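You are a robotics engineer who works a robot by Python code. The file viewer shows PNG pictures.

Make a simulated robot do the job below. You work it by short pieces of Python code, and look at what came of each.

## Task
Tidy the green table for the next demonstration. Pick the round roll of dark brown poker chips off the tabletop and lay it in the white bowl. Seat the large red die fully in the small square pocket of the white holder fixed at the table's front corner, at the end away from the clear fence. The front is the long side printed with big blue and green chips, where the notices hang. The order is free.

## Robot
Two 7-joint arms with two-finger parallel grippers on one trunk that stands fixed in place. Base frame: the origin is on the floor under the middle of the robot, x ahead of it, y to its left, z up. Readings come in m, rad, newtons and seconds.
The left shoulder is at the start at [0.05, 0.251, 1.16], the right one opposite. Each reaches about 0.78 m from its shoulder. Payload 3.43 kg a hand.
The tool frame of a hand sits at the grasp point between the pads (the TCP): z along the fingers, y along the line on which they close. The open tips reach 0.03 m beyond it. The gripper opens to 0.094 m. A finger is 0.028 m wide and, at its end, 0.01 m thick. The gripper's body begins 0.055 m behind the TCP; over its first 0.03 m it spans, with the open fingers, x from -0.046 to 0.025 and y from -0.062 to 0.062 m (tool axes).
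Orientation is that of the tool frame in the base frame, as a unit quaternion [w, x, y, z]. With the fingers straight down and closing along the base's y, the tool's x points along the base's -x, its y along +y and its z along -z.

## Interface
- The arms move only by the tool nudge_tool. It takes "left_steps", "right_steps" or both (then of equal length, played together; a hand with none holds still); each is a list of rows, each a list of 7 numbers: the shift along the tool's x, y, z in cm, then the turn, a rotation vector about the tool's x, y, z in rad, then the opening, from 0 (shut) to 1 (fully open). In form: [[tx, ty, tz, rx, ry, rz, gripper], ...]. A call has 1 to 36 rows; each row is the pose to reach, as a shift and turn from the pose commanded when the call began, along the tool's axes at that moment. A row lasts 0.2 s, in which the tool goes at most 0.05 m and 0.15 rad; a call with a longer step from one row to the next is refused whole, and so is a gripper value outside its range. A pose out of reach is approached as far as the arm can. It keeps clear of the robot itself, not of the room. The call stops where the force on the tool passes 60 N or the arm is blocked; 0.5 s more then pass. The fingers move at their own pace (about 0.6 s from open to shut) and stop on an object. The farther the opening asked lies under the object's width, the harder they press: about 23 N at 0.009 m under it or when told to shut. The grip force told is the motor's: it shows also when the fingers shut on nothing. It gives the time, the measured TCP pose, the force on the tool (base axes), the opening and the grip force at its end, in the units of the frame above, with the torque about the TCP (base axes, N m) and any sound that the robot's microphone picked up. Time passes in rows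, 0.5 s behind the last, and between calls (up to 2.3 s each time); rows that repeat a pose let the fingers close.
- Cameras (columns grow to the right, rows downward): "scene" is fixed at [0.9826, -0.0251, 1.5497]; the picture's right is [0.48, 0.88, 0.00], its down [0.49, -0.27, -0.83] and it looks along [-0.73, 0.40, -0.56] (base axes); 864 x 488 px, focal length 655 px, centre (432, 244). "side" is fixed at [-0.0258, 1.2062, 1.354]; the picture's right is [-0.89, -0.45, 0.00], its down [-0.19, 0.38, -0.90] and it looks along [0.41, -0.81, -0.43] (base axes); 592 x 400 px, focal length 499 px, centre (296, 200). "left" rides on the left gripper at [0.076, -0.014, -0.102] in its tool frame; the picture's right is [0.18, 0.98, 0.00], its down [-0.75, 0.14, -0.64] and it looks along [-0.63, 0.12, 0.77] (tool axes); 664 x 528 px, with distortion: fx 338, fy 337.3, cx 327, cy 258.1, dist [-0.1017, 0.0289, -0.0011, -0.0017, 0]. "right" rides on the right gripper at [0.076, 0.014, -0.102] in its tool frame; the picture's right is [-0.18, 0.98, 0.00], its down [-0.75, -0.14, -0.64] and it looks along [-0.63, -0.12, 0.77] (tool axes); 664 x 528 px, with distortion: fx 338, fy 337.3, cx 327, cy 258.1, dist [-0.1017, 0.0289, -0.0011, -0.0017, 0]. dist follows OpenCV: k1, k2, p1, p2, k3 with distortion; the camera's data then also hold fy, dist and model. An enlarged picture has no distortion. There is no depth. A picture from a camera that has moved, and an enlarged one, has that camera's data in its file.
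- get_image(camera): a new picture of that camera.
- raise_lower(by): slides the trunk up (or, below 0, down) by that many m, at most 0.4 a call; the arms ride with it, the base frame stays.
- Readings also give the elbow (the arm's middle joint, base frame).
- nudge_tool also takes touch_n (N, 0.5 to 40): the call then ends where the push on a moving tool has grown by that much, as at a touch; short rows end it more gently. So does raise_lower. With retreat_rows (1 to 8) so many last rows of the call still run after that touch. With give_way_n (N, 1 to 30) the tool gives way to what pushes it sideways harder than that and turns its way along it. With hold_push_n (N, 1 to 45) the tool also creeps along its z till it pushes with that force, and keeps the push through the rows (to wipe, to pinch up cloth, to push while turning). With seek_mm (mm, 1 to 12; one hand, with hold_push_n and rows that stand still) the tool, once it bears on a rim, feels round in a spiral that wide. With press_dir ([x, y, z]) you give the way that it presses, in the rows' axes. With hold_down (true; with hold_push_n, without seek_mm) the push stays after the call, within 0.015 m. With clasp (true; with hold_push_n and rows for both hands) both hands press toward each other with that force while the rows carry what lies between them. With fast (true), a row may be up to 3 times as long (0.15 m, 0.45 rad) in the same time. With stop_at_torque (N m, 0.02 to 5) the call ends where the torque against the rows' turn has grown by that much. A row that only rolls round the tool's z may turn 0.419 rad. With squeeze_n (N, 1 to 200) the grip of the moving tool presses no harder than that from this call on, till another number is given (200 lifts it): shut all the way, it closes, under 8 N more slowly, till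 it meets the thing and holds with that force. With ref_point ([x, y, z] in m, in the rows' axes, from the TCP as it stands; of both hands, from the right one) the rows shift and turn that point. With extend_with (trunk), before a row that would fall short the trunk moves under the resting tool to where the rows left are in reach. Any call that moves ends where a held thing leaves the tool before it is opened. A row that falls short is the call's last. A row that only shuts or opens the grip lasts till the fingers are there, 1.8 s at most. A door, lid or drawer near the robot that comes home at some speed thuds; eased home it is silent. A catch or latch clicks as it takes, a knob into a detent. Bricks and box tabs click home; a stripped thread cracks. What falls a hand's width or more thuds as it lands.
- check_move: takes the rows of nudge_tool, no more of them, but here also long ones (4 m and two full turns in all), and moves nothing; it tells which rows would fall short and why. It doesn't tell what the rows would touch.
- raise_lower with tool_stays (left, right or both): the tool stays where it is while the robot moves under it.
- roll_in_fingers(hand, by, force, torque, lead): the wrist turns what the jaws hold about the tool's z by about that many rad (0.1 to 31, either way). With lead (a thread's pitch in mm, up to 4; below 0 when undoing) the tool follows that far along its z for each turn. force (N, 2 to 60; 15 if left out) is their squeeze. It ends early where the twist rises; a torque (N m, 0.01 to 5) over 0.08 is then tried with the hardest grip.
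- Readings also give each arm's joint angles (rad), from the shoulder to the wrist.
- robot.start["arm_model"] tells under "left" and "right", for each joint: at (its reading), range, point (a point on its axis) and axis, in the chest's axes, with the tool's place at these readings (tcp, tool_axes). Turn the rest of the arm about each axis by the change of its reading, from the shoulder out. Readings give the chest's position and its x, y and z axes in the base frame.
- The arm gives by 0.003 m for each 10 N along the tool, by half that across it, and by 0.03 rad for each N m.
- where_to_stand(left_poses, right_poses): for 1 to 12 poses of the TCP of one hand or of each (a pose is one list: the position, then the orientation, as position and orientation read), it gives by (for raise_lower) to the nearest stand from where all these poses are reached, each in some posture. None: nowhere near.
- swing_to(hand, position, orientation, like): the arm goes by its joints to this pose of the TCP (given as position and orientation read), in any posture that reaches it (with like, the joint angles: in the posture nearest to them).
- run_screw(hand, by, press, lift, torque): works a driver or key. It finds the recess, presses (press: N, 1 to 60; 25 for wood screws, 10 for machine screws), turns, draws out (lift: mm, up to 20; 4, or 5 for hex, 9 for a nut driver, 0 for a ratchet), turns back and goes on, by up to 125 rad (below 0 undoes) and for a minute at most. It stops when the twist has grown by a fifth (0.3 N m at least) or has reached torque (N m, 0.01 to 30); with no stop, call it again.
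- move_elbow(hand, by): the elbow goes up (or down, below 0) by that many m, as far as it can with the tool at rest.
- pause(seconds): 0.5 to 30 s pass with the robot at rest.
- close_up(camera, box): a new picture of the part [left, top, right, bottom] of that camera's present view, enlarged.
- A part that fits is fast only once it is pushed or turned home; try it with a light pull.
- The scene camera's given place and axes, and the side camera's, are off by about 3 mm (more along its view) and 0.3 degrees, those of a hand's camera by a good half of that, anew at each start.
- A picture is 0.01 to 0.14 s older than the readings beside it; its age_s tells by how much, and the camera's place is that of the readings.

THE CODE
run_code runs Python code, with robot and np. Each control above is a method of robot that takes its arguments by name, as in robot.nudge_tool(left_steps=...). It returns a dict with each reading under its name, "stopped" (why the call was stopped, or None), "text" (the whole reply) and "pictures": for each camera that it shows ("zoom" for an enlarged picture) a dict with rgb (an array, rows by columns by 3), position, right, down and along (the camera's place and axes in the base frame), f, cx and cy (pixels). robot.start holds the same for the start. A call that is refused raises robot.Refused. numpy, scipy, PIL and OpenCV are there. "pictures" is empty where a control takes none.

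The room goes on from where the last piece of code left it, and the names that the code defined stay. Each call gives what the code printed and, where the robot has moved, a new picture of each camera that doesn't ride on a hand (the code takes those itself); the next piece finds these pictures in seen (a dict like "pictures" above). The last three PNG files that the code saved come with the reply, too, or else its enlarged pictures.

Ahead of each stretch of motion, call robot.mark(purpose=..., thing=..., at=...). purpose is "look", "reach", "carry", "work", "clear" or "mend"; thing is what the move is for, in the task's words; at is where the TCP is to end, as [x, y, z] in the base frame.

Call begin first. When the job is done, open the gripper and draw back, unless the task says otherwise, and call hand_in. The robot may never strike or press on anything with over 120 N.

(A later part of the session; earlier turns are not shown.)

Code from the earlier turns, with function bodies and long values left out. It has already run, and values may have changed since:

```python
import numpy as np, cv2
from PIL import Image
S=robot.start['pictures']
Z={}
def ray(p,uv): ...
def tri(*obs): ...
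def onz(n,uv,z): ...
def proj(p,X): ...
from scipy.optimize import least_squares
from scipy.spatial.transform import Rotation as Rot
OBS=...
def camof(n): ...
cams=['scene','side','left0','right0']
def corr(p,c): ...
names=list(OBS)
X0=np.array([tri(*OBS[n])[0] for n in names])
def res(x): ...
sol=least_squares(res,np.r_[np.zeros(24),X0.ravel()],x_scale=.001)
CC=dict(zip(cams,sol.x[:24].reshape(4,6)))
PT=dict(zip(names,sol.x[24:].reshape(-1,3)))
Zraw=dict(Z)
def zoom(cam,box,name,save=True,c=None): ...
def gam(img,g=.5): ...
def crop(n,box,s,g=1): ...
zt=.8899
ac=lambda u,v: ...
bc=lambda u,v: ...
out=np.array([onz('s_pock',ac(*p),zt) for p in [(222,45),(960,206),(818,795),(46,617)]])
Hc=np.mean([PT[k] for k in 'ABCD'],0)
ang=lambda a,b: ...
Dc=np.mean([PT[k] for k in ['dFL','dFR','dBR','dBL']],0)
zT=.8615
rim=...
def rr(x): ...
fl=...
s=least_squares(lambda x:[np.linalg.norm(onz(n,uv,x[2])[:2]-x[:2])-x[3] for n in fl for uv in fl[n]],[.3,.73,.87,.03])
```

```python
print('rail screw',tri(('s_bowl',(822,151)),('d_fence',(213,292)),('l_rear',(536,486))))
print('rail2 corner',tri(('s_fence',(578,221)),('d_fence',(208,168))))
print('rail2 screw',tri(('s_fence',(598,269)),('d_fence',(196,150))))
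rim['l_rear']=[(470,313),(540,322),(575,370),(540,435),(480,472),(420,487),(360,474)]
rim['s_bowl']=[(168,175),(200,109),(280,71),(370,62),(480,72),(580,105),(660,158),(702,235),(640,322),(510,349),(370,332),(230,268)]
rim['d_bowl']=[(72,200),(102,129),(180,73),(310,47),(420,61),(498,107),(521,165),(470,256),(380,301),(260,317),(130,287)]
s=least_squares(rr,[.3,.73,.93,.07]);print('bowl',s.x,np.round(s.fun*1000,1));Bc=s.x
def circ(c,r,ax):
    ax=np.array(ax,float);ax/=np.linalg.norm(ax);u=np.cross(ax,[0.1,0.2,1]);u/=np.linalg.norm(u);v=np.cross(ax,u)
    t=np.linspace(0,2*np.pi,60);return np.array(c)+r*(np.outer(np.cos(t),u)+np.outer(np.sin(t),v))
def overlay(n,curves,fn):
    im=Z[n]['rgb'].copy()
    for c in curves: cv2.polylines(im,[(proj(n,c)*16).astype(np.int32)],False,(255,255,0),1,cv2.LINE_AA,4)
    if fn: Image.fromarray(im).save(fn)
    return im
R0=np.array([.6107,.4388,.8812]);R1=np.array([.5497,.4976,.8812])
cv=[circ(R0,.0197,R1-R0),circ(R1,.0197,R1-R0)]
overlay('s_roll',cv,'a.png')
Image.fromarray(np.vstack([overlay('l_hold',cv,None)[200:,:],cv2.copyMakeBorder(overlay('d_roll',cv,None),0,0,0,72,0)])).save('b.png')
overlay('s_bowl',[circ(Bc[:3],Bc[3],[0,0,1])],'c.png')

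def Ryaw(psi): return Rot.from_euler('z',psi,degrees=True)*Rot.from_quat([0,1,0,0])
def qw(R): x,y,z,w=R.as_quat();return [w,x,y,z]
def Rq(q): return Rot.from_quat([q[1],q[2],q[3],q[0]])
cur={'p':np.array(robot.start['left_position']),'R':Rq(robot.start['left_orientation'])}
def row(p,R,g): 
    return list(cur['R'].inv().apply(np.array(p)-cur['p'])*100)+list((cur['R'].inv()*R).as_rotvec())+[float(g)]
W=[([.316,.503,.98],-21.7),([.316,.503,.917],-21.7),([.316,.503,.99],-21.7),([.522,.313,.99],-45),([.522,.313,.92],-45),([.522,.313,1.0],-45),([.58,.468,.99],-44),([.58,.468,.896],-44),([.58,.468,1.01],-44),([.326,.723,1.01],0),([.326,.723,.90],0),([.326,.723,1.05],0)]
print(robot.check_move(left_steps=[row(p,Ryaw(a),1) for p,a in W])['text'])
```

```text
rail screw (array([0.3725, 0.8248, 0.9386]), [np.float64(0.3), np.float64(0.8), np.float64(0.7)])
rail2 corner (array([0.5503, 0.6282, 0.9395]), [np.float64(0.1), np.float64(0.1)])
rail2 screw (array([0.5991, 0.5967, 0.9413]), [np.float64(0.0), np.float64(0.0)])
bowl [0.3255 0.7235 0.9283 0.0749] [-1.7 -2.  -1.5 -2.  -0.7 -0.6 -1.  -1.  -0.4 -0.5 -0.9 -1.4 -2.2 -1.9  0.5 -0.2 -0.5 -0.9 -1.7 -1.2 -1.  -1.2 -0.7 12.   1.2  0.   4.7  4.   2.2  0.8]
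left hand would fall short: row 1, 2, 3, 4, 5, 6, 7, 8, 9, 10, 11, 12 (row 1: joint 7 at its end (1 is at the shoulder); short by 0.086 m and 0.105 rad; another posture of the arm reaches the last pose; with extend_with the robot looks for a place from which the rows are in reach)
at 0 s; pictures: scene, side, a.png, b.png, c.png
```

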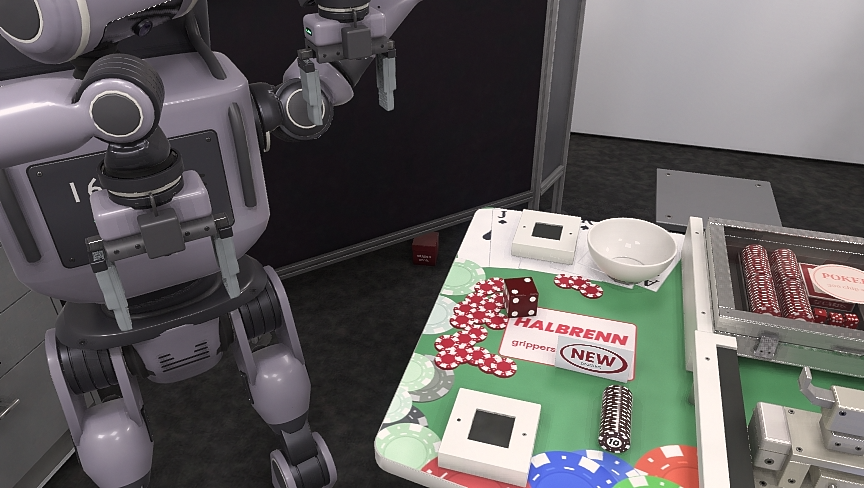

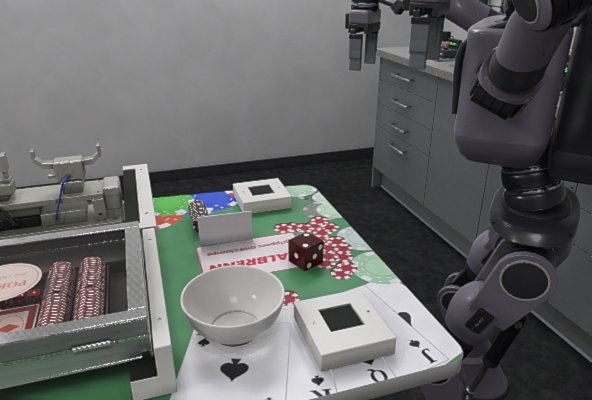

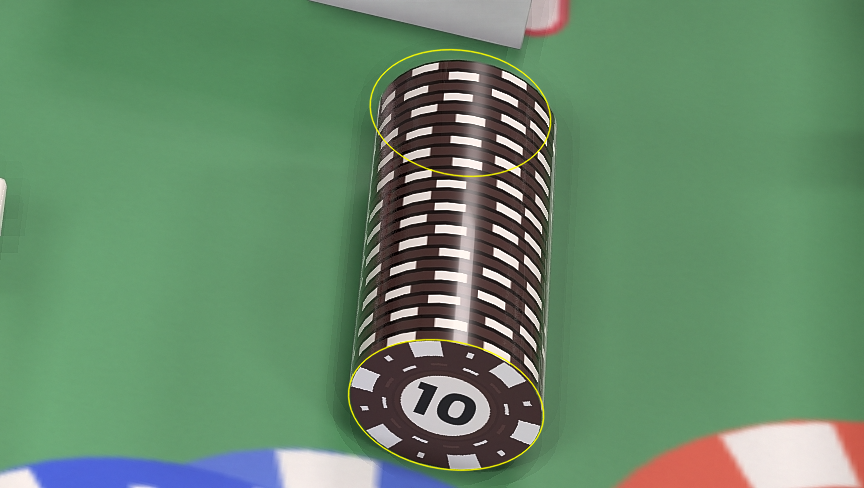

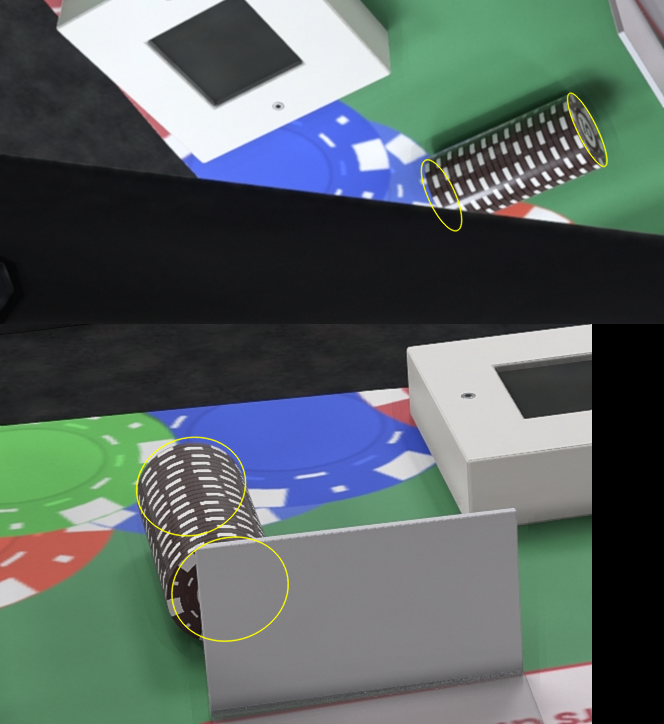

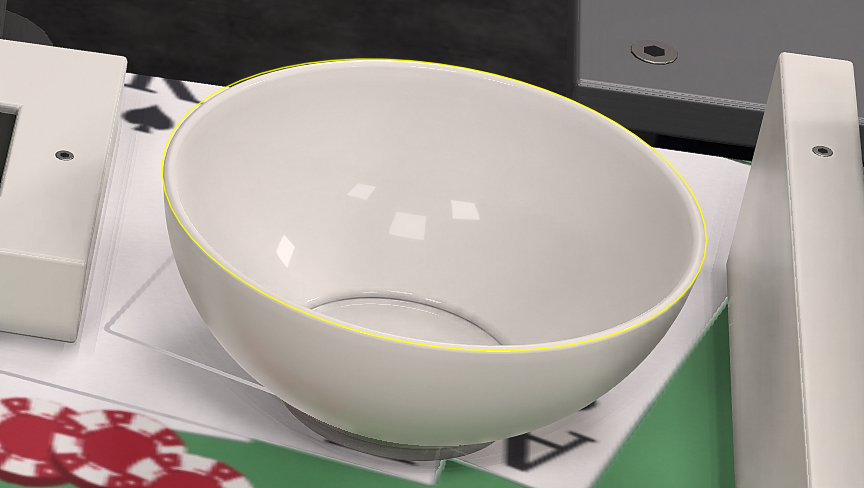

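```python
for h,b in [(135,136),(45,136),(135,160)]:
    W=[([.316,.503,.98],68.3),([.316,.503,.917],68.3),([.316,.503,.99],68.3),([.522,.313,.99],h),([.522,.313,.89],h),([.522,.313,1.0],h),([.58,.468,.99],135),([.58,.468,.896],135),([.58,.468,1.01],135),([.326,.723,1.01],b),([.326,.723,.90],b),([.326,.723,1.05],b)]
    r=robot.check_move(left_steps=[row(p,Ryaw(a),1) for p,a in W]);print(h,b,r['text'],r.keys())
AM=robot.start['arm_model']['left']
def fk(q,ch=np.array([.0005,.0001,1.1599])):
    R=np.eye(3);t=np.zeros(3);pts=[]
    for i in range(7):
        p=np.array(AM['point'][i]);a=np.array(AM['axis'][i]);a=a/np.linalg.norm(a)
        pts.append(R@p+t+ch)
        Ri=Rot.from_rotvec(a*(q[i]-AM['at'][i])).as_matrix()
        t=t+R@(p-Ri@p);R=R@Ri
    return R@np.array(AM['tcp'])+t+ch,Rot.from_matrix(R@np.array(AM['tool_axes']).T),np.array(pts)
def ik(p,R,q0):
    lo,hi=np.array(AM['range']).T
    def f(q):
        a,b,_=fk(q);return np.r_[(a-p)*100,(b*R.inv()).as_rotvec()*30,(q-q0)*.3]
    return least_squares(f,np.clip(q0,lo+1e-3,hi-1e-3),bounds=(lo,hi)).x
q=np.array(AM['at']);pp=cur['p'];aa=0
for p,a in W:
    for s in np.linspace(0,1,6)[1:]: q=ik(pp+(np.array(p)-pp)*s,Ryaw(aa+(a-aa)*s),q)
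    pp=np.array(p);aa=a;print(p,a,q.round(2),fk(q)[2][3])
```

```text
135 136 every row is in reach dict_keys(['stopped', 'text', 'every row is in reach', 'pictures'])
45 136 every row is in reach dict_keys(['stopped', 'text', 'every row is in reach', 'pictures'])
135 160 every row is in reach dict_keys(['stopped', 'text', 'every row is in reach', 'pictures'])
[0.316, 0.503, 0.98] 68.3 [ 0.36  1.88 -0.55  1.93 -1.36  1.31 -1.75] [0.0384 0.538  1.2409]
[0.316, 0.503, 0.917] 68.3 [ 0.29  1.79 -0.63  1.92 -1.48  1.18 -1.72] [0.0513 0.5445 1.2143]
[0.316, 0.503, 0.99] 68.3 [ 0.37  1.89 -0.54  1.93 -1.34  1.33 -1.76] [0.0367 0.5371 1.244 ]
[0.522, 0.313, 0.99] 135 [-0.97  2.57  0.59  1.39 -0.91  1.14 -0.38] [0.2712 0.4039 1.2901]
[0.522, 0.313, 0.89] 135 [-1.15  2.57  0.55  1.41 -0.99  0.92 -0.34] [0.2907 0.4044 1.2482]
[0.522, 0.313, 1.0] 135 [-0.97  2.54  0.64  1.38 -0.94  1.18 -0.37] [0.2684 0.4088 1.289 ]
[0.58, 0.468, 0.99] 135 [-1.15  2.57  0.41  0.77 -0.63  1.27 -0.95] [0.29   0.4066 1.2464]
[0.58, 0.468, 0.896] 135 [-1.15  2.57  0.22  1.02 -0.52  0.94 -0.94] [0.2886 0.4097 1.2445]
[0.58, 0.468, 1.01] 135 [-1.15  2.57  0.47  0.72 -0.67  1.34 -0.95] [0.2903 0.4057 1.2471]
[0.326, 0.723, 1.01] 160 [-0.47  1.92 -0.04  0.87 -0.98  1.39 -1.03] [0.1144 0.5311 1.2408]
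[0.326, 0.723, 0.9] 160 [-0.94  1.88  0.14  0.84 -0.83  1.14 -1.08] [0.1364 0.5343 1.1983]
[0.326, 0.723, 1.05] 160 [-0.43  1.98 -0.07  0.83 -0.95  1.47 -1.05] [0.1167 0.5251 1.2577]
at 0 s; pictures: scene, side
```

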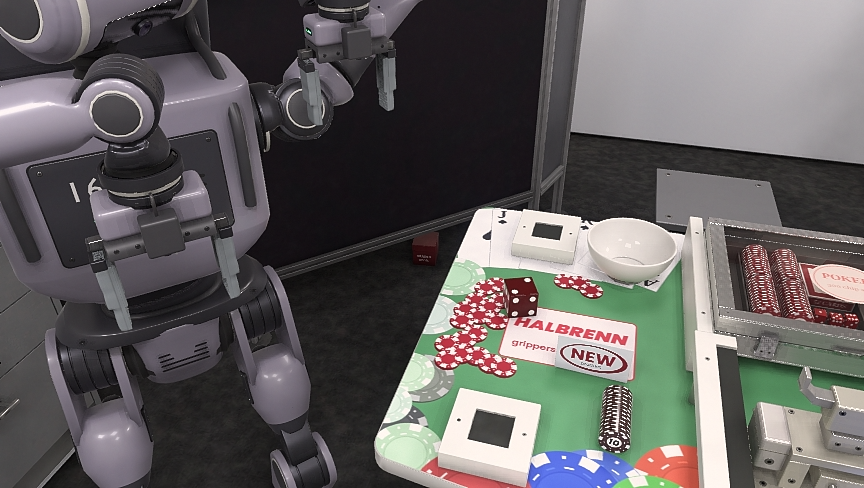

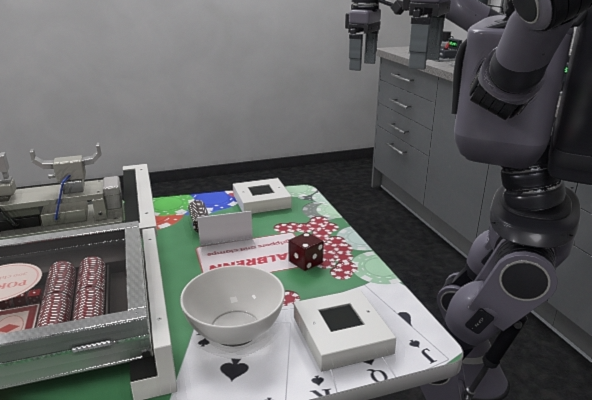

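```python
from scipy.special import comb
cur['psi']=0.;cur['g']=1.
def bez(P,s):
    P=np.array(P,float);n=len(P)-1
    return sum(comb(n,i)*np.outer(s**i*(1-s)**(n-i),P[i]) for i in range(n+1))
def plan(ctrl,psi,g,vmax=.04,wmax=.12,tw=(0,1),gw=(0,1),nmin=3):
    s=np.linspace(0,1,400);C=bez([cur['p']]+list(ctrl),s)
    L=np.r_[0,np.cumsum(np.linalg.norm(np.diff(C,axis=0),axis=1))]
    for n in range(nmin,37):
        t=np.arange(1,n+1)/n
        tt=np.linspace(0,1,500);v=np.minimum(1,np.minimum(tt,1-tt)/.3+.08);e=np.cumsum(v);e=(e-e[0])/(e[-1]-e[0])
        u=np.interp(t,tt,e)
        P=np.stack([np.interp(u*L[-1],L,C[:,k]) for k in range(3)],1)
        w=lambda a:np.clip((u-a[0])/(a[1]-a[0]),0,1)
        A=cur['psi']+(psi-cur['psi'])*w(tw);G=cur['g']+(g-cur['g'])*w(gw)
        if np.linalg.norm(np.diff(np.vstack([cur['p'],P]),axis=0),axis=1).max()<=vmax and np.radians(np.abs(np.diff(np.r_[cur['psi'],A]))).max()<=wmax: return P,A,G
    raise ValueError('too long')
def play(P,A,G,**kw):
    global last
    rows=[row(p,Ryaw(a),g) for p,a,g in zip(P,A,G)]
    last=r=robot.nudge_tool(left_steps=rows,**kw)
    if r['stopped']:
        cur['p']=np.array(r['left_position'])
    else:
        cur['p']=np.array(P[-1],float)
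    cur['R']=Ryaw(A[-1]);cur['psi']=A[-1];cur['g']=G[-1]
    e=(Rq(r['left_orientation'])*cur['R'].inv()).as_rotvec()
    print('\n'.join(l for l in r['text'].split('\n') if not l.startswith(('right','chest'))));print('rows',len(rows),'rot err deg',np.degrees(e))
    return r
def hand(name):
    p=robot.get_image(camera='left')['pictures']['left'];Zraw[name]=p;Z[name]=p
    Image.fromarray(p['rgb']).save(name+'.png');return p
tgt=[.316,.5028,.985]
robot.mark(purpose='reach',thing='large red die',at=[.316,.5028,.916])
play(*plan([[.27,.43,1.16],[.316,.5028,1.09],tgt],68.3,.8,tw=(0,.95)))
hand('h1')
def cube(c,psi,a=.045):
    R=Rot.from_euler('z',psi,degrees=True);sq=np.array([[1,1],[1,-1],[-1,-1],[-1,1],[1,1]])*a/2
    top=R.apply(np.c_[sq,np.full(5,a/2)])+c;bot=top-[0,0,a]
    return [top,bot]+[np.array([t,b]) for t,b in zip(top[:4],bot[:4])]
b=proj('h1',np.array([.316,.5028,.885]))[0]
zoom('left',[int(b[0]-100),max(0,int(b[1]-80)),int(b[0]+100),max(0,int(b[1]-80))+160],'h1z',False)
overlay('h1z',cube(np.array([.316,.5028,.884]),68.3),'a.png')
```

```text
t: 3.6
left_position: [0.3145, 0.5025, 0.985]
left_orientation: [-0.002, -0.56, 0.828, 0.001]
left_force: [-0.1, -0.6, -0.1]
left_ft_torque: [0.0, -0.01, 0.0]
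left_width: 0.075
left_grip_force: 0.0
left_joint angles: [0.347, 1.883, -0.534, 1.927, -1.344, 1.321, -1.761]
left_elbow: [0.038, 0.5389, 1.2428]
left joints allow a turn about the tool's z of: [1.222, -5.236]
trunk travel left (down, up): [-0.375, 0.057]
rows 15 rot err deg [-0.0338  0.2541 -0.1568]
at 4 s; pictures: scene, side, h1.png, a.png
```

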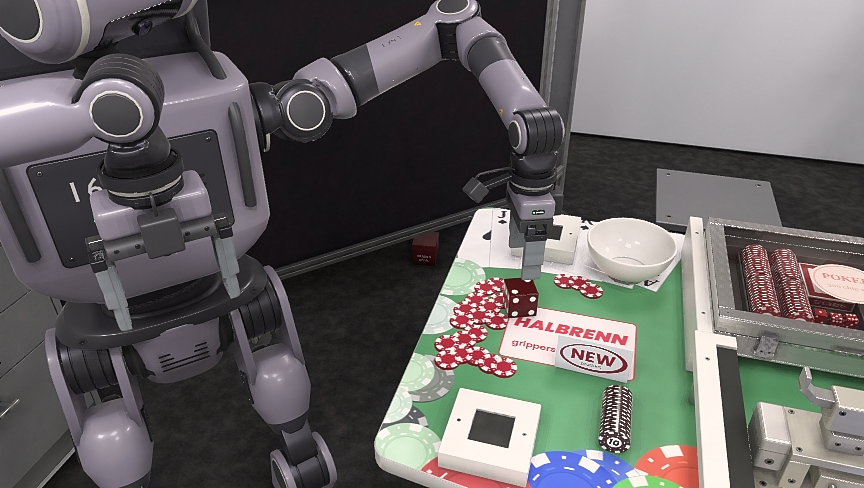

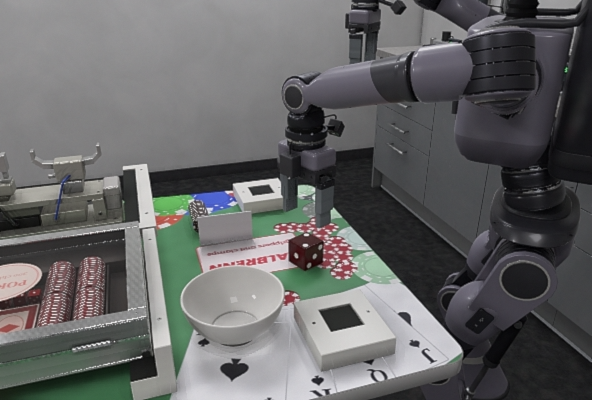

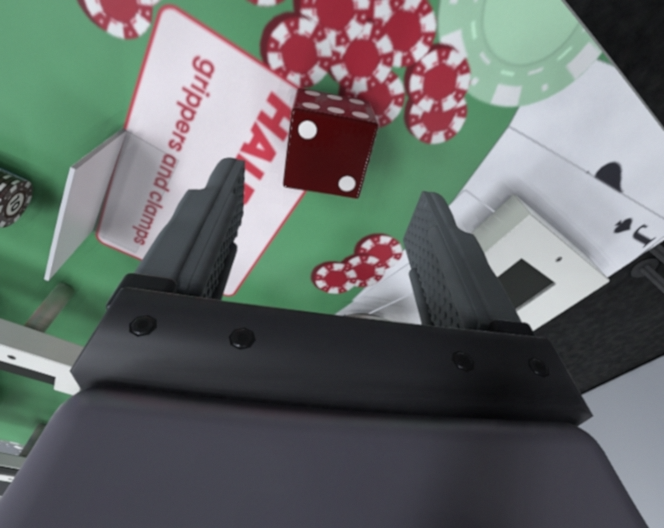

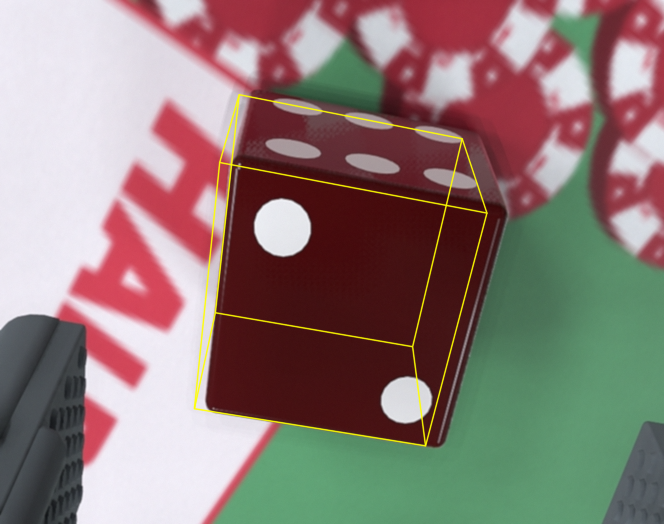

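```python
TOOL={n:Rq(robot.start['left_orientation']) for n in Zraw if n[0]=='l'}
for n in ['h1','h1z']:TOOL[n]=Rq(last['left_orientation'])
OBS['pip1'].append(('h1z',(282.5,227.5)));OBS['pip2'].append(('h1z',(406.5,400)))
OBS['dFR'].append(('h1z',(205,410)));OBS['dBR'].append(('h1z',(443,448)));OBS['dBL'].append(('h1z',(508,211)));OBS['dFL'].append(('h1z',(233,162)))
OBS['rsL'].append(('h1',(558.5,259)))
def camof(n): return {'s':'scene','d':'side','l':'left0','h':'left0','r':'right0'}[n[0]]
def cpic(n,C):
    c=C[cams.index(camof(n))]
    if n in TOOL: c=np.r_[TOOL[n].apply(c[:3]),TOOL[n].apply(c[3:])]
    return corr(Zraw[n],c)
def BA():
    global PT,CC,Cs
    names=list(OBS);X0=np.array([tri(*OBS[n])[0] for n in names])
    def res(x):
        C=x[:24].reshape(4,6);X=x[24:].reshape(-1,3);r=[];pc={}
        for i,c in enumerate(cams):
            s=1 if i<2 else .6
            r+=list(C[i,:3]/(.003*s))+list(C[i,3:]/(np.radians(.3)*s))
        for j,n in enumerate(names):
            for im,uv in OBS[n]:
                if im not in pc: pc[im]=cpic(im,C)
                r+=list((proj(pc[im],X[j])[0]-uv)/(2.5 if im[0]=='h' and im[-1]=='z' else 1.2))
        P=dict(zip(names,X))
        for k in ['B','C','D','scrL','scrR','rsL','rsR','rB','rC','rD']: r.append((P[k][2]-P['A'][2])/.0005)
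        return np.array(r)
    sol=least_squares(res,np.r_[np.zeros(24),X0.ravel()],x_scale=.001)
    Cs=sol.x[:24].reshape(4,6);CC=dict(zip(cams,Cs));PT=dict(zip(names,sol.x[24:].reshape(-1,3)))
    print(np.sqrt(np.mean(sol.fun[24:]**2)))
    for k,v in CC.items():print(k,v[:3]*1000,np.degrees(v[3:]))
    for n in Zraw: Z[n]=cpic(n,Cs)
    print('die',(PT['pip1']+PT['pip2'])/2,ang(PT['pip1'],PT['pip2'])-45,'holder',np.mean([PT[k] for k in 'ABCD'],0),(PT['scrL']+PT['scrR'])/2,'table',PT['Db'][2],PT['Ab'][2],PT['dFRb'][2])
BA()
Dc=(PT['pip1']+PT['pip2'])/2-[0,0,.023]
overlay('h1z',cube(Dc,68.3),'a.png')
Rt=Rq(last['left_orientation']);pt=np.array(last['left_position'])
fg=[pt+Rt.apply([[-.007,s*.0375,.03],[.007,s*.0375,.03],[.014,s*.0375,0],[-.014,s*.0375,0],[-.007,s*.0375,.03]]) for s in(1,-1)]
Image.fromarray(cv2.resize(overlay('h1',fg,None)[120:340,150:500],None,fx=3,fy=3,interpolation=cv2.INTER_CUBIC)).save('b.png')
```

```text
0.502765993045691
scene [-3.9507  4.3335 -1.9934] [-0.258   0.0853  0.0843]
side [-0.8022  4.5115  0.8219] [-0.0604 -0.2698  0.1287]
left0 [-0.7799 -1.9555  1.0106] [-0.0689 -0.093   0.2458]
right0 [-0.9006 -0.2704  1.4274] [ 0.0045 -0.0275  0.1138]
die [0.3154 0.5031 0.9078] 68.08549546238226 holder [0.521  0.3135 0.8902] [0.5214 0.3131 0.8909] table 0.8619329421446712 0.8626496194406479 0.861606926915554
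at 4 s; pictures: a.png, b.png
```

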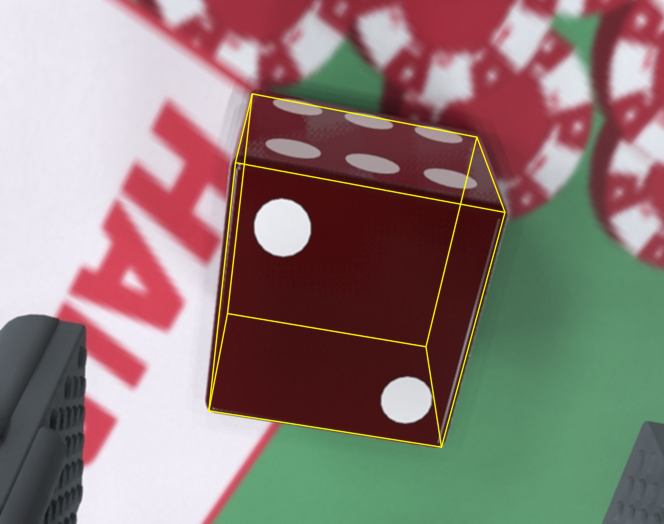

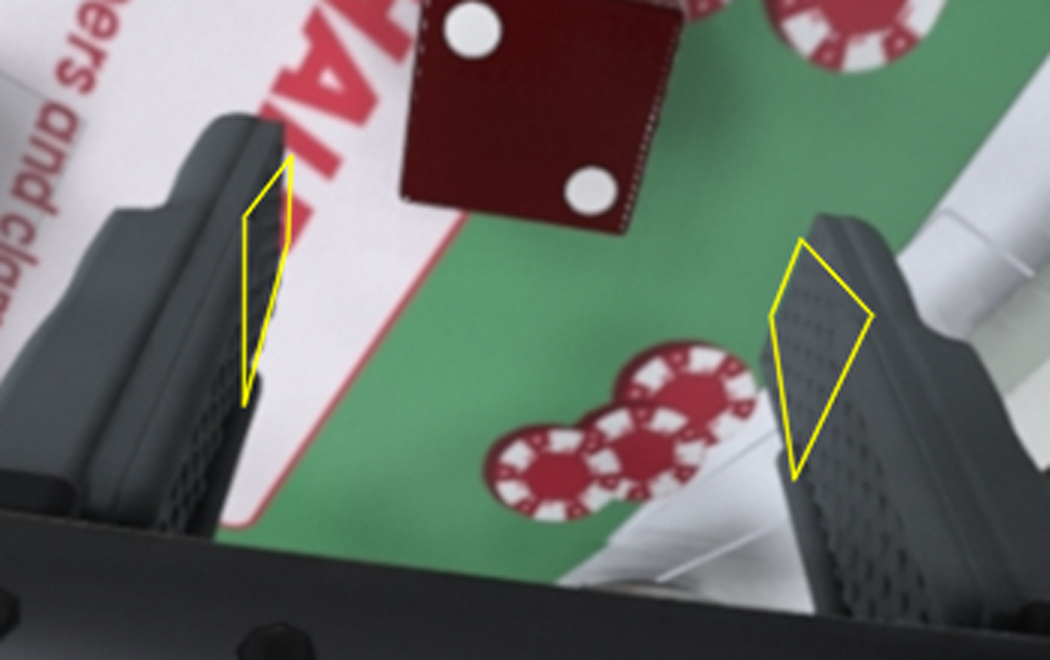

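```python
G0=np.array([.316,.5031,.918])
robot.mark(purpose='reach',thing='large red die',at=list(G0))
P,A,G=plan([G0],68.1,.7,vmax=.02)
P=np.vstack([P,G0]);A=np.r_[A,68.1];G=np.r_[G,0]
r=play(P,A,G)
hand('h2');TOOL['h2']=Rq(r['left_orientation']);Z['h2']=cpic('h2',Cs);r2=r
zoom('scene',[450,245,594,326],'s_die2')
```

```text
t: 6.2
left_position: [0.3151, 0.5043, 0.9169]
left_orientation: [0.0, -0.56, 0.828, 0.0]
left_force: [0.3, 0.2, -0.6]
left_ft_torque: [-0.01, 0.03, 0.01]
left_width: 0.0463
left_grip_force: 22.6
left_joint angles: [0.276, 1.791, -0.628, 1.915, -1.477, 1.18, -1.724]
left_elbow: [0.0493, 0.5449, 1.2183]
left joints allow a turn about the tool's z of: [1.222, -4.712]
trunk travel left (down, up): [-0.375, 0.057]
rows 6 rot err deg [0.     0.     0.0432]
at 6 s; pictures: scene, side, h2.png, s_die2.png
```

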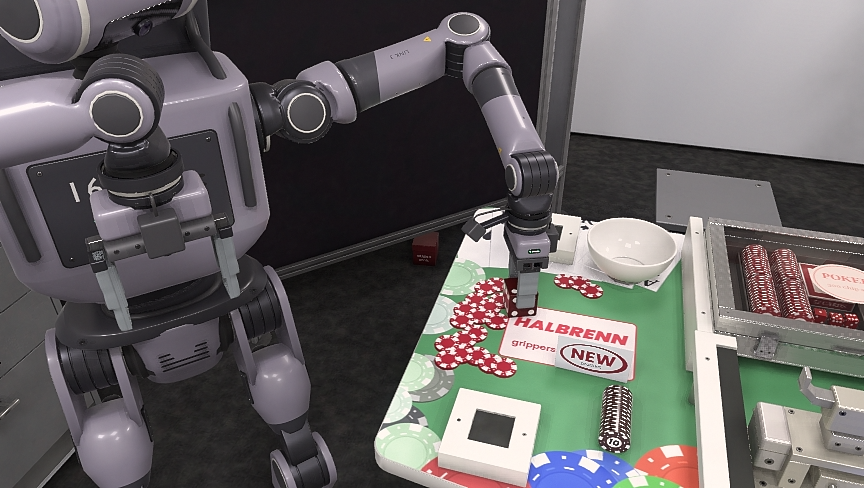

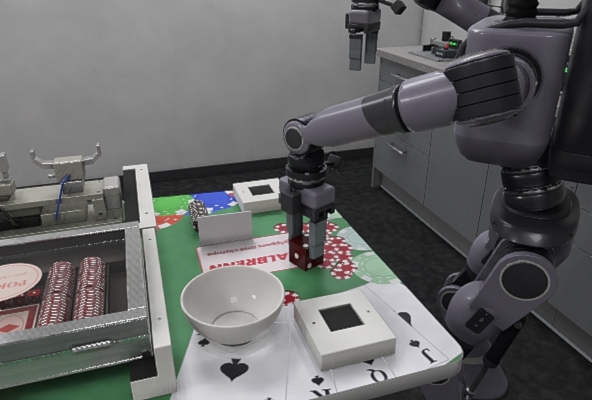

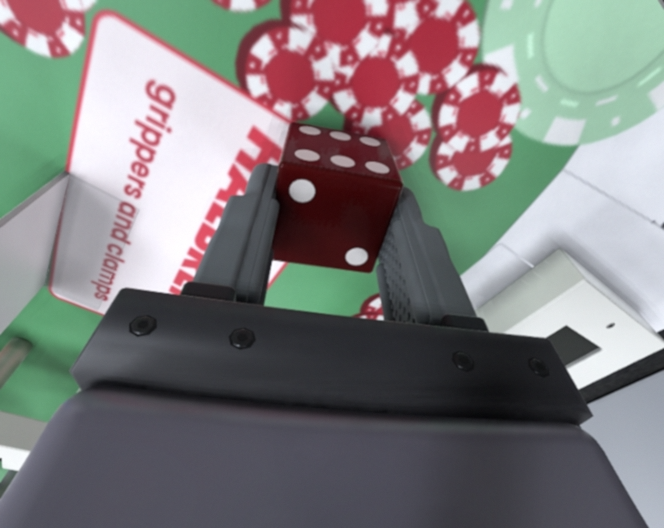

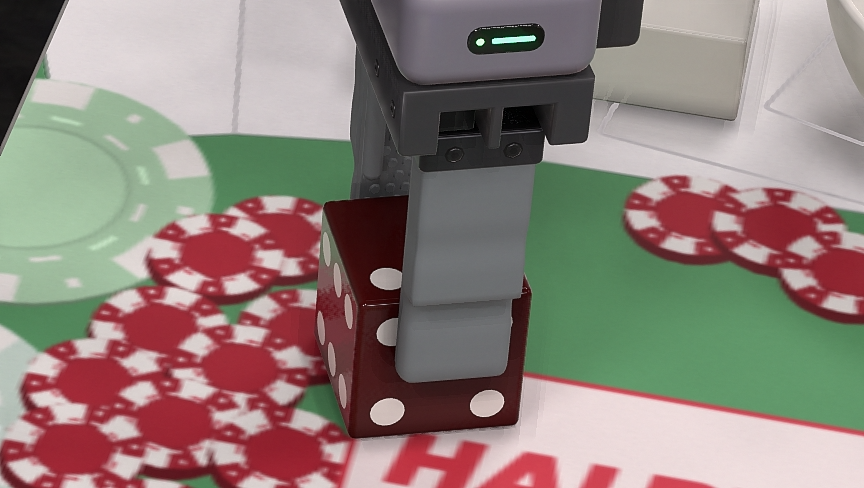

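```python
T1=np.array([.5212,.3133,.962])
robot.mark(purpose='carry',thing='large red die',at=[.5212,.3133,.942])
r=play(*plan([[.316,.503,1.03],[.40,.42,1.03],[.5212,.3133,1.03],T1],135,0,vmax=.035,tw=(.12,.92)))
hand('h3');TOOL['h3']=Rq(r['left_orientation']);Z['h3']=cpic('h3',Cs);r3=r
zoom('scene',[410,360,590,462],'s_ov')
zoom('side',[205,145,325,226],'d_ov')
```

```text
t: 8.8
left_position: [0.4011, 0.4238, 1.0193]
left_orientation: [0.002, 0.757, -0.653, 0.0]
left_force: [-0.8, -0.2, 0.2]
left_ft_torque: [0.0, 0.01, 0.01]
left_width: 0.0
left_grip_force: 18.2
left_joint angles: [0.867, 1.168, -0.515, 1.805, -1.745, 2.004, -0.963]
left_elbow: [0.156, 0.5228, 1.0915]
left joints allow a turn about the tool's z of: [1.92, -3.84]
trunk travel left (down, up): [-0.375, 0.057]
heard: thud
stopped in row 10 (left hand): the held thing left the tool; the commanded pose is now the measured one
rows 17 rot err deg [ -0.2154   0.0892 -36.5631]
at 9 s; pictures: scene, side, h3.png, s_ov.png, d_ov.png
```

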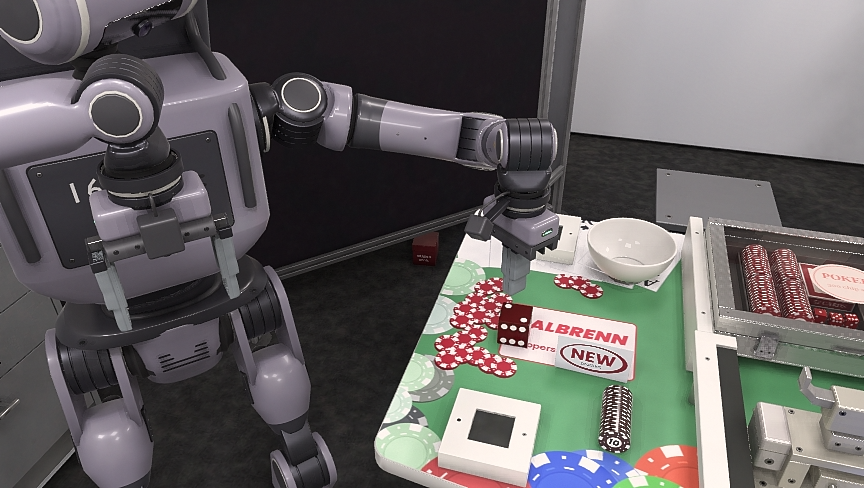

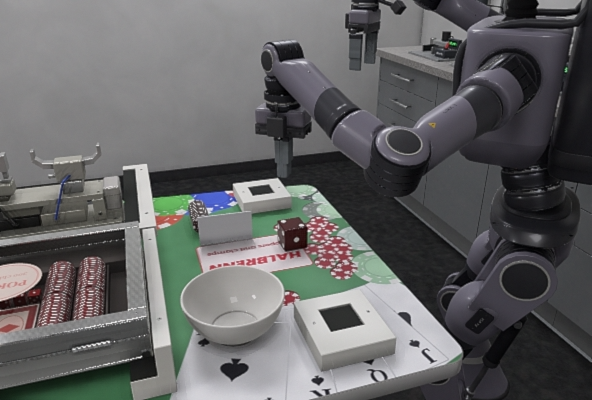

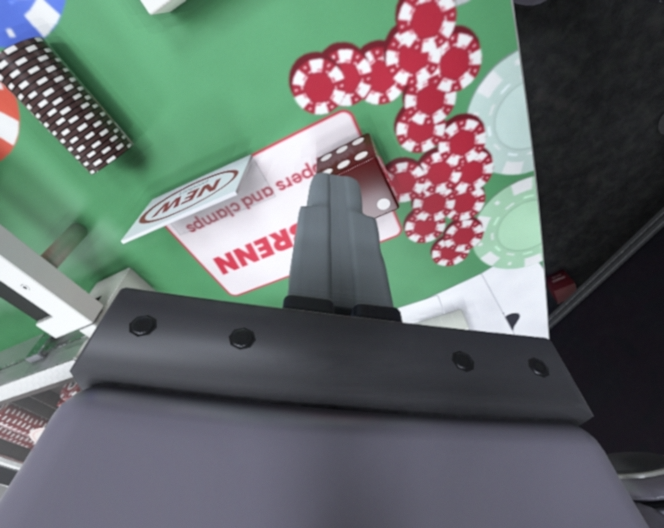

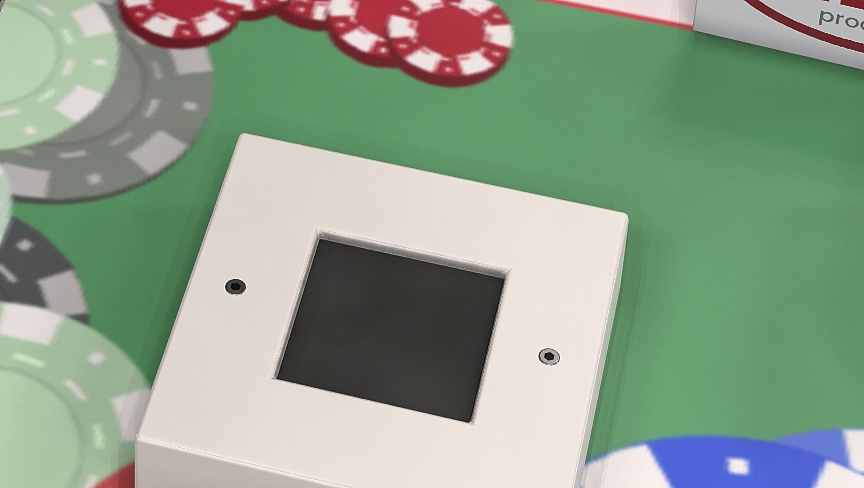

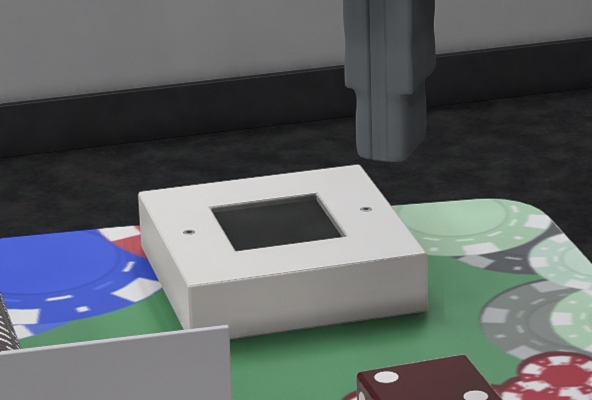

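```python
cur['R']=Rq(r['left_orientation']);cur['p']=np.array(r['left_position'])
def yawof(R): 
    x=R.apply([-1,0,0]);return np.degrees(np.arctan2(x[1],x[0]))
cur['psi']=yawof(cur['R']);print(cur['psi'])
zoom('scene',[450,285,594,366],'s_die3')
zoom('side',[240,200,339,267],'d_die3')
a=S['scene']['rgb'].astype(int);b=seen['scene']['rgb'].astype(int)
Image.fromarray(cv2.resize(np.clip(np.abs(a-b)*3,0,255).astype(np.uint8)[190:,360:],None,fx=2,fy=2)).save('a.png')
```

```text
98.4370924293064
at 9 s; pictures: s_die3.png, d_die3.png, a.png
```

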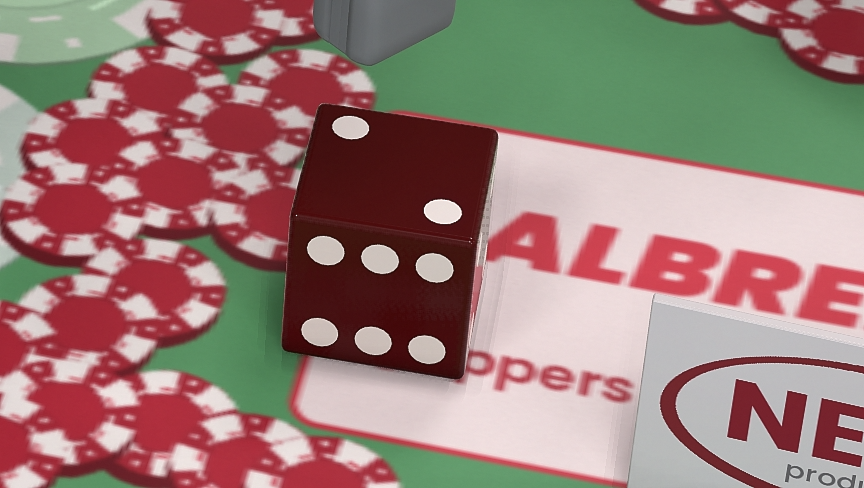

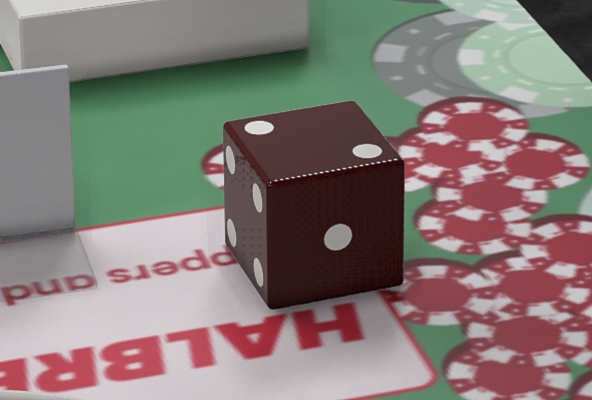

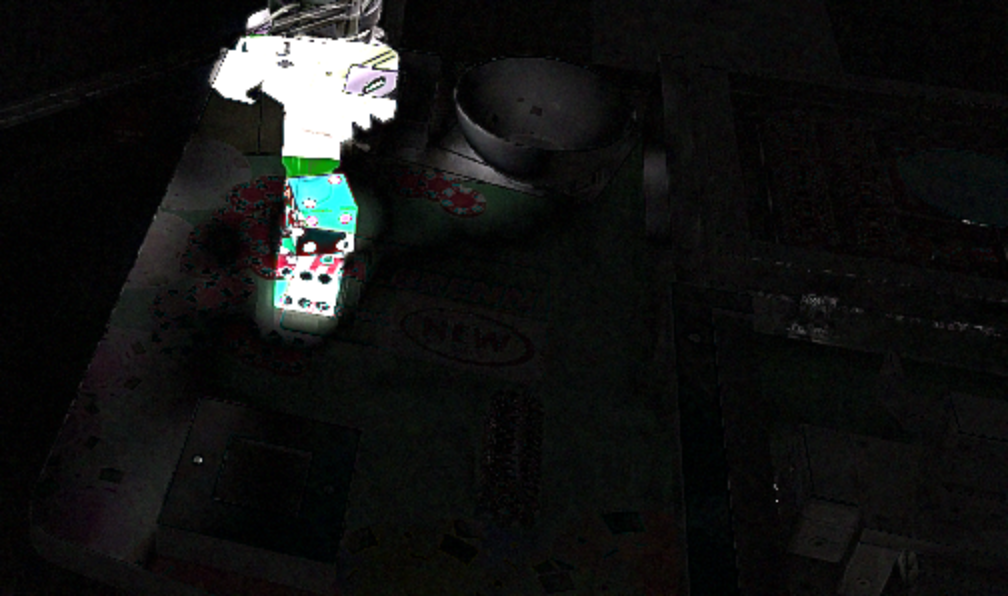

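```python
p1,e1=tri(('s_die3',(350.5,127.5)),('d_die3',(367,151)));p2,e2=tri(('s_die3',(443,211.5)),('d_die3',(259,128)))
print(p1,e1,p2,e2,(p1+p2)/2,ang(p1,p2),onz('h3',(384,204),.9078))
cs=[tri(('s_die3',a),('d_die3',b))[0] for a,b in [((291,213),(356,100)),((474,241),(223,123)),((499,128),(268,184)),((319,102),(404,160))]]
print(np.array(cs),[(ang(cs[i],cs[(i+1)%4]),np.linalg.norm(cs[i]-cs[(i+1)%4])) for i in range(4)])
D2=(p1+p2)/2
print('sign',tri(('s_all',(378,248)),('d_roll',(515,185)))[0],onz('d_die3',(96,289),.862),onz('d_die3',(77,232),.862))
for psi in [138,48]:
    W=[([D2[0],D2[1],.97],psi),([D2[0],D2[1],.9],psi),([D2[0],D2[1],.95],psi),([.521,.313,.95],psi-3),([.521,.313,.9],psi-3)]
    print(robot.check_move(left_steps=[row(p,Ryaw(a),1) for p,a in W])['text'])
```

```text
[0.3479 0.4564 0.9077] [np.float64(0.1), np.float64(0.1)] [0.3864 0.4579 0.9077] [np.float64(0.0), np.float64(0.0)] [0.3672 0.4571 0.9077] 2.197419203272558 [0.3483 0.4575 0.9078]
[[0.3678 0.4249 0.9071]
 [0.399  0.4586 0.9071]
 [0.3662 0.4896 0.9075]
 [0.3351 0.4556 0.9072]] [(np.float64(47.25851775743624), np.float64(0.04593086196388647)), (np.float64(136.61979658180076), np.float64(0.04511451691987611)), (np.float64(-132.4095080053133), np.float64(0.0461212497420266)), (np.float64(-43.14238560236286), np.float64(0.044844364295187525))]
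sign [0.4513 0.4688 0.9209] [0.4224 0.5037 0.862 ] [0.4474 0.4745 0.862 ]
every row is in reach
every row is in reach
at 9 s; pictures: scene, side
```

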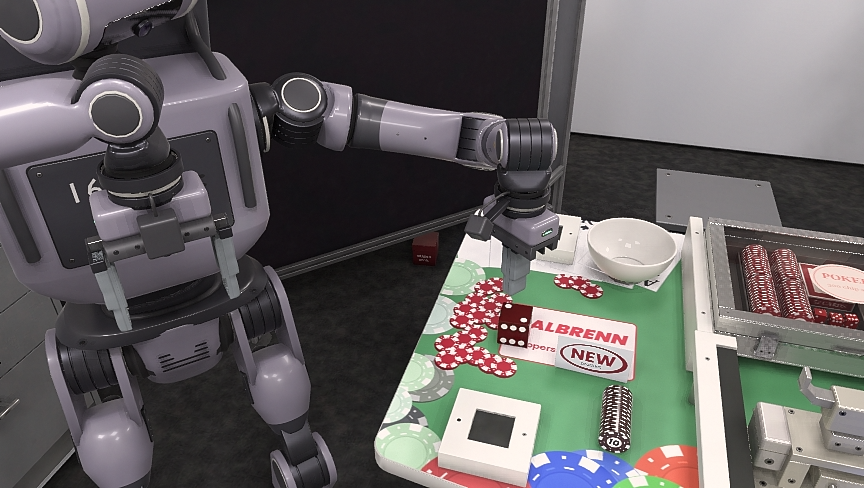

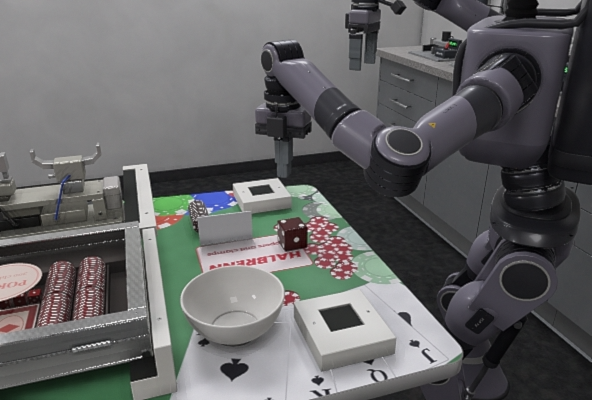

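```python
G1=np.array([.3674,.4569,.9035])
robot.mark(purpose='mend',thing='large red die',at=list(G1))
P,A,G=plan([[.372,.452,1.015],[.3674,.4569,1.0],[.3674,.4569,.97],G1],137.1,.78,vmax=.016,wmax=.12,tw=(0,.55),gw=(0,.05))
print(np.c_[P,A,G])
r=play(P,A,G)
hand('h4');TOOL['h4']=Rq(r['left_orientation']);Z['h4']=cpic('h4',Cs)
overlay('h4',cube(D2-[0,0,.023],47.1),'h4.png')
zoom('scene',[450,285,594,366],'s_die4')
```

```text
[[  0.3991   0.4257   1.019   99.7993   0.3023]
 [  0.3948   0.4299   1.0181 102.7638   0.78  ]
 [  0.3884   0.4362   1.016  107.3306   0.78  ]
 [  0.3802   0.4441   1.0109 113.4818   0.78  ]
 [  0.3735   0.4507   1.0011 120.2119   0.78  ]
 [  0.3701   0.4542   0.9883 126.942    0.78  ]
 [  0.3685   0.4557   0.9748 133.672    0.78  ]
 [  0.3678   0.4564   0.9611 137.1      0.78  ]
 [  0.3676   0.4567   0.9475 137.1      0.78  ]
 [  0.3674   0.4569   0.9338 137.1      0.78  ]
 [  0.3674   0.4569   0.9213 137.1      0.78  ]
 [  0.3674   0.4569   0.9121 137.1      0.78  ]
 [  0.3674   0.4569   0.9062 137.1      0.78  ]
 [  0.3674   0.4569   0.9035 137.1      0.78  ]]
t: 11.9
left_position: [0.3672, 0.4556, 0.9029]
left_orientation: [0.001, 0.931, -0.366, -0.003]
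left_force: [-0.3, 0.4, 0.1]
left_ft_torque: [0.0, -0.01, 0.0]
left_width: 0.0731
left_grip_force: 0.0
left_joint angles: [0.592, 1.421, -0.728, 1.852, -1.726, 1.487, -0.37]
left_elbow: [0.0937, 0.5418, 1.1216]
left joints allow a turn about the tool's z of: [2.618, -3.316]
trunk travel left (down, up): [-0.375, 0.057]
rows 14 rot err deg [ 0.0191  0.3617 -0.0221]
at 12 s; pictures: scene, side, h4.png, s_die4.png
```

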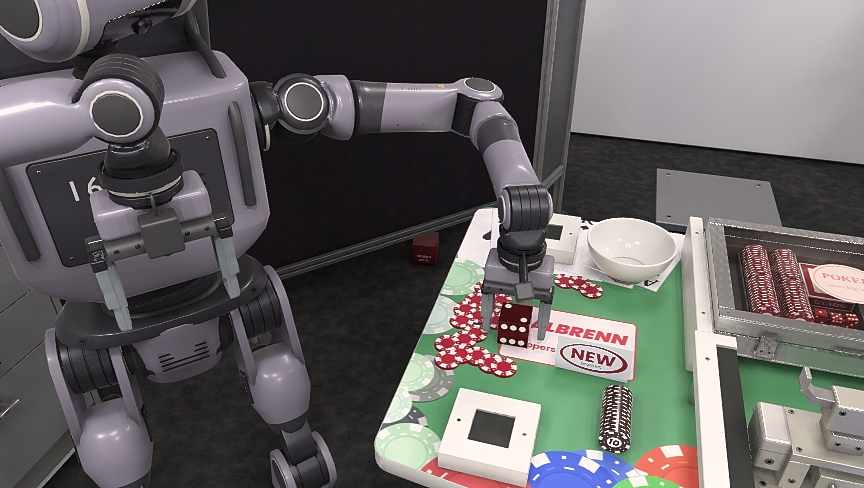

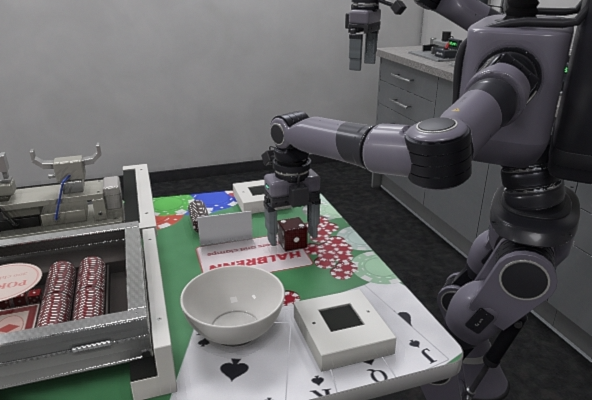

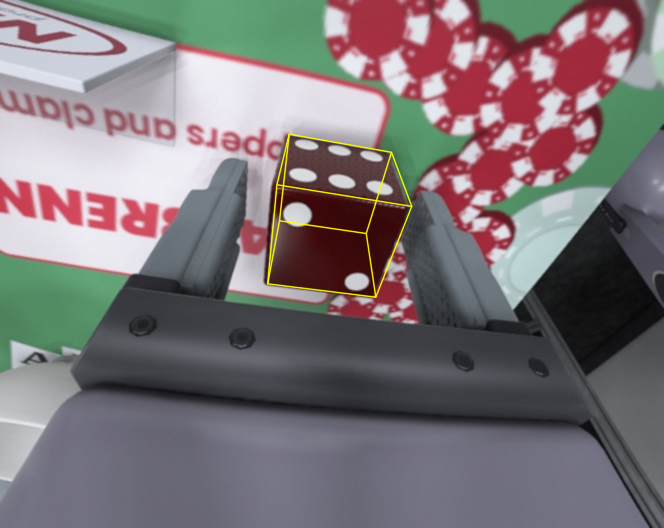

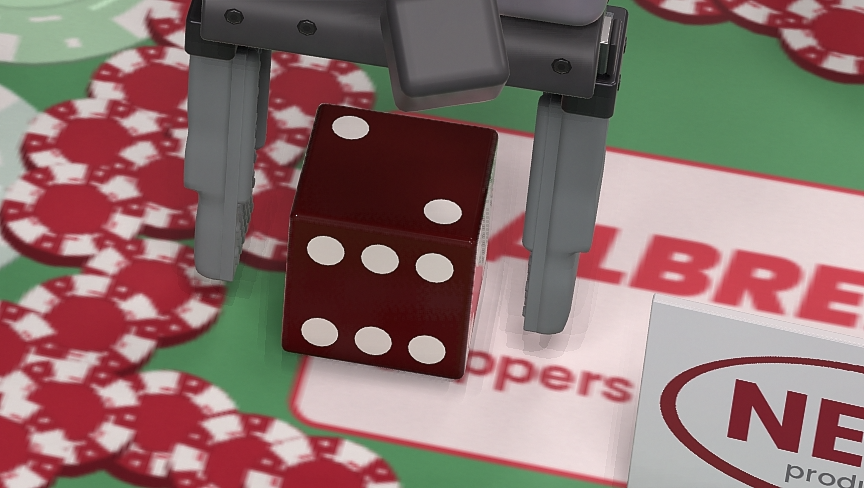

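```python
def hand(name,r=None,save=True):
    p=robot.get_image(camera='left')['pictures']['left'];Zraw[name]=p
    TOOL[name]=Rq((r or last)['left_orientation']);Z[name]=cpic(name,Cs)
    if save: Image.fromarray(p['rgb']).save(name+'.png')
    return p
def pips(name,thr=170):
    im=Z[name]['rgb'];m=(im.min(2)>thr).astype(np.uint8)
    n,l,st,c=cv2.connectedComponentsWithStats(m)
    return np.array([np.r_[c[i],st[i,4]] for i in range(1,n) if 200<st[i,4]<900 and 275<c[i,0]<390 and 175<c[i,1]<300])
robot.mark(purpose='mend',thing='large red die',at=list(G1))
r=play([G1],[137.1],[0]);hand('h5',save=False);r5=r;print(pips('h5'))
if r['left_width']>.04:
    robot.mark(purpose='carry',thing='large red die',at=[.5212,.3133,.93])
    r=play(*plan([G1+[0,0,.02],G1+[.006,-.006,.035]],137.1,0,vmax=.012))
    hand('h6');print(pips('h6'))
    zoom('scene',[450,270,594,351],'s_die5')
```

```text
t: 13.2
left_position: [0.3683, 0.4566, 0.9022]
left_orientation: [0.001, 0.93, -0.367, -0.002]
left_force: [-0.9, 0.2, -0.9]
left_mean force: [-0.17, 0.06, 0.23]
left_ft_torque: [-0.05, 0.0, 0.01]
left_width: 0.0508
left_grip_force: 22.8
left_joint angles: [0.592, 1.419, -0.728, 1.848, -1.724, 1.482, -0.372]
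left_elbow: [0.0937, 0.5418, 1.1216]
left joints allow a turn about the tool's z of: [2.618, -3.316]
trunk travel left (down, up): [-0.375, 0.057]
rows 1 rot err deg [-0.0228  0.2553 -0.1707]
[[343.3858 180.8386 254.    ]
 [381.0586 187.1339 239.    ]
 [298.6757 214.0748 481.    ]
 [357.6692 281.3496 266.    ]
 [291.6416 293.5425 706.    ]]
t: 14.6
left_position: [0.3731, 0.4487, 0.9365]
left_orientation: [0.001, 0.93, -0.367, -0.002]
left_force: [-0.4, 0.5, -1.1]
left_ft_torque: [0.01, 0.0, 0.01]
left_width: 0.0508
left_grip_force: 23.0
left_joint angles: [0.665, 1.401, -0.682, 1.864, -1.698, 1.6, -0.354]
left_elbow: [0.1025, 0.5449, 1.119]
left joints allow a turn about the tool's z of: [2.618, -3.316]
trunk travel left (down, up): [-0.375, 0.057]
rows 5 rot err deg [-0.0228  0.2553 -0.1707]
[[343.303  180.8333 264.    ]
 [381.0772 187.1951 246.    ]
 [298.7823 214.0081 496.    ]
 [357.8414 281.3483 290.    ]]
at 15 s; pictures: scene, side, h6.png, s_die5.png
```

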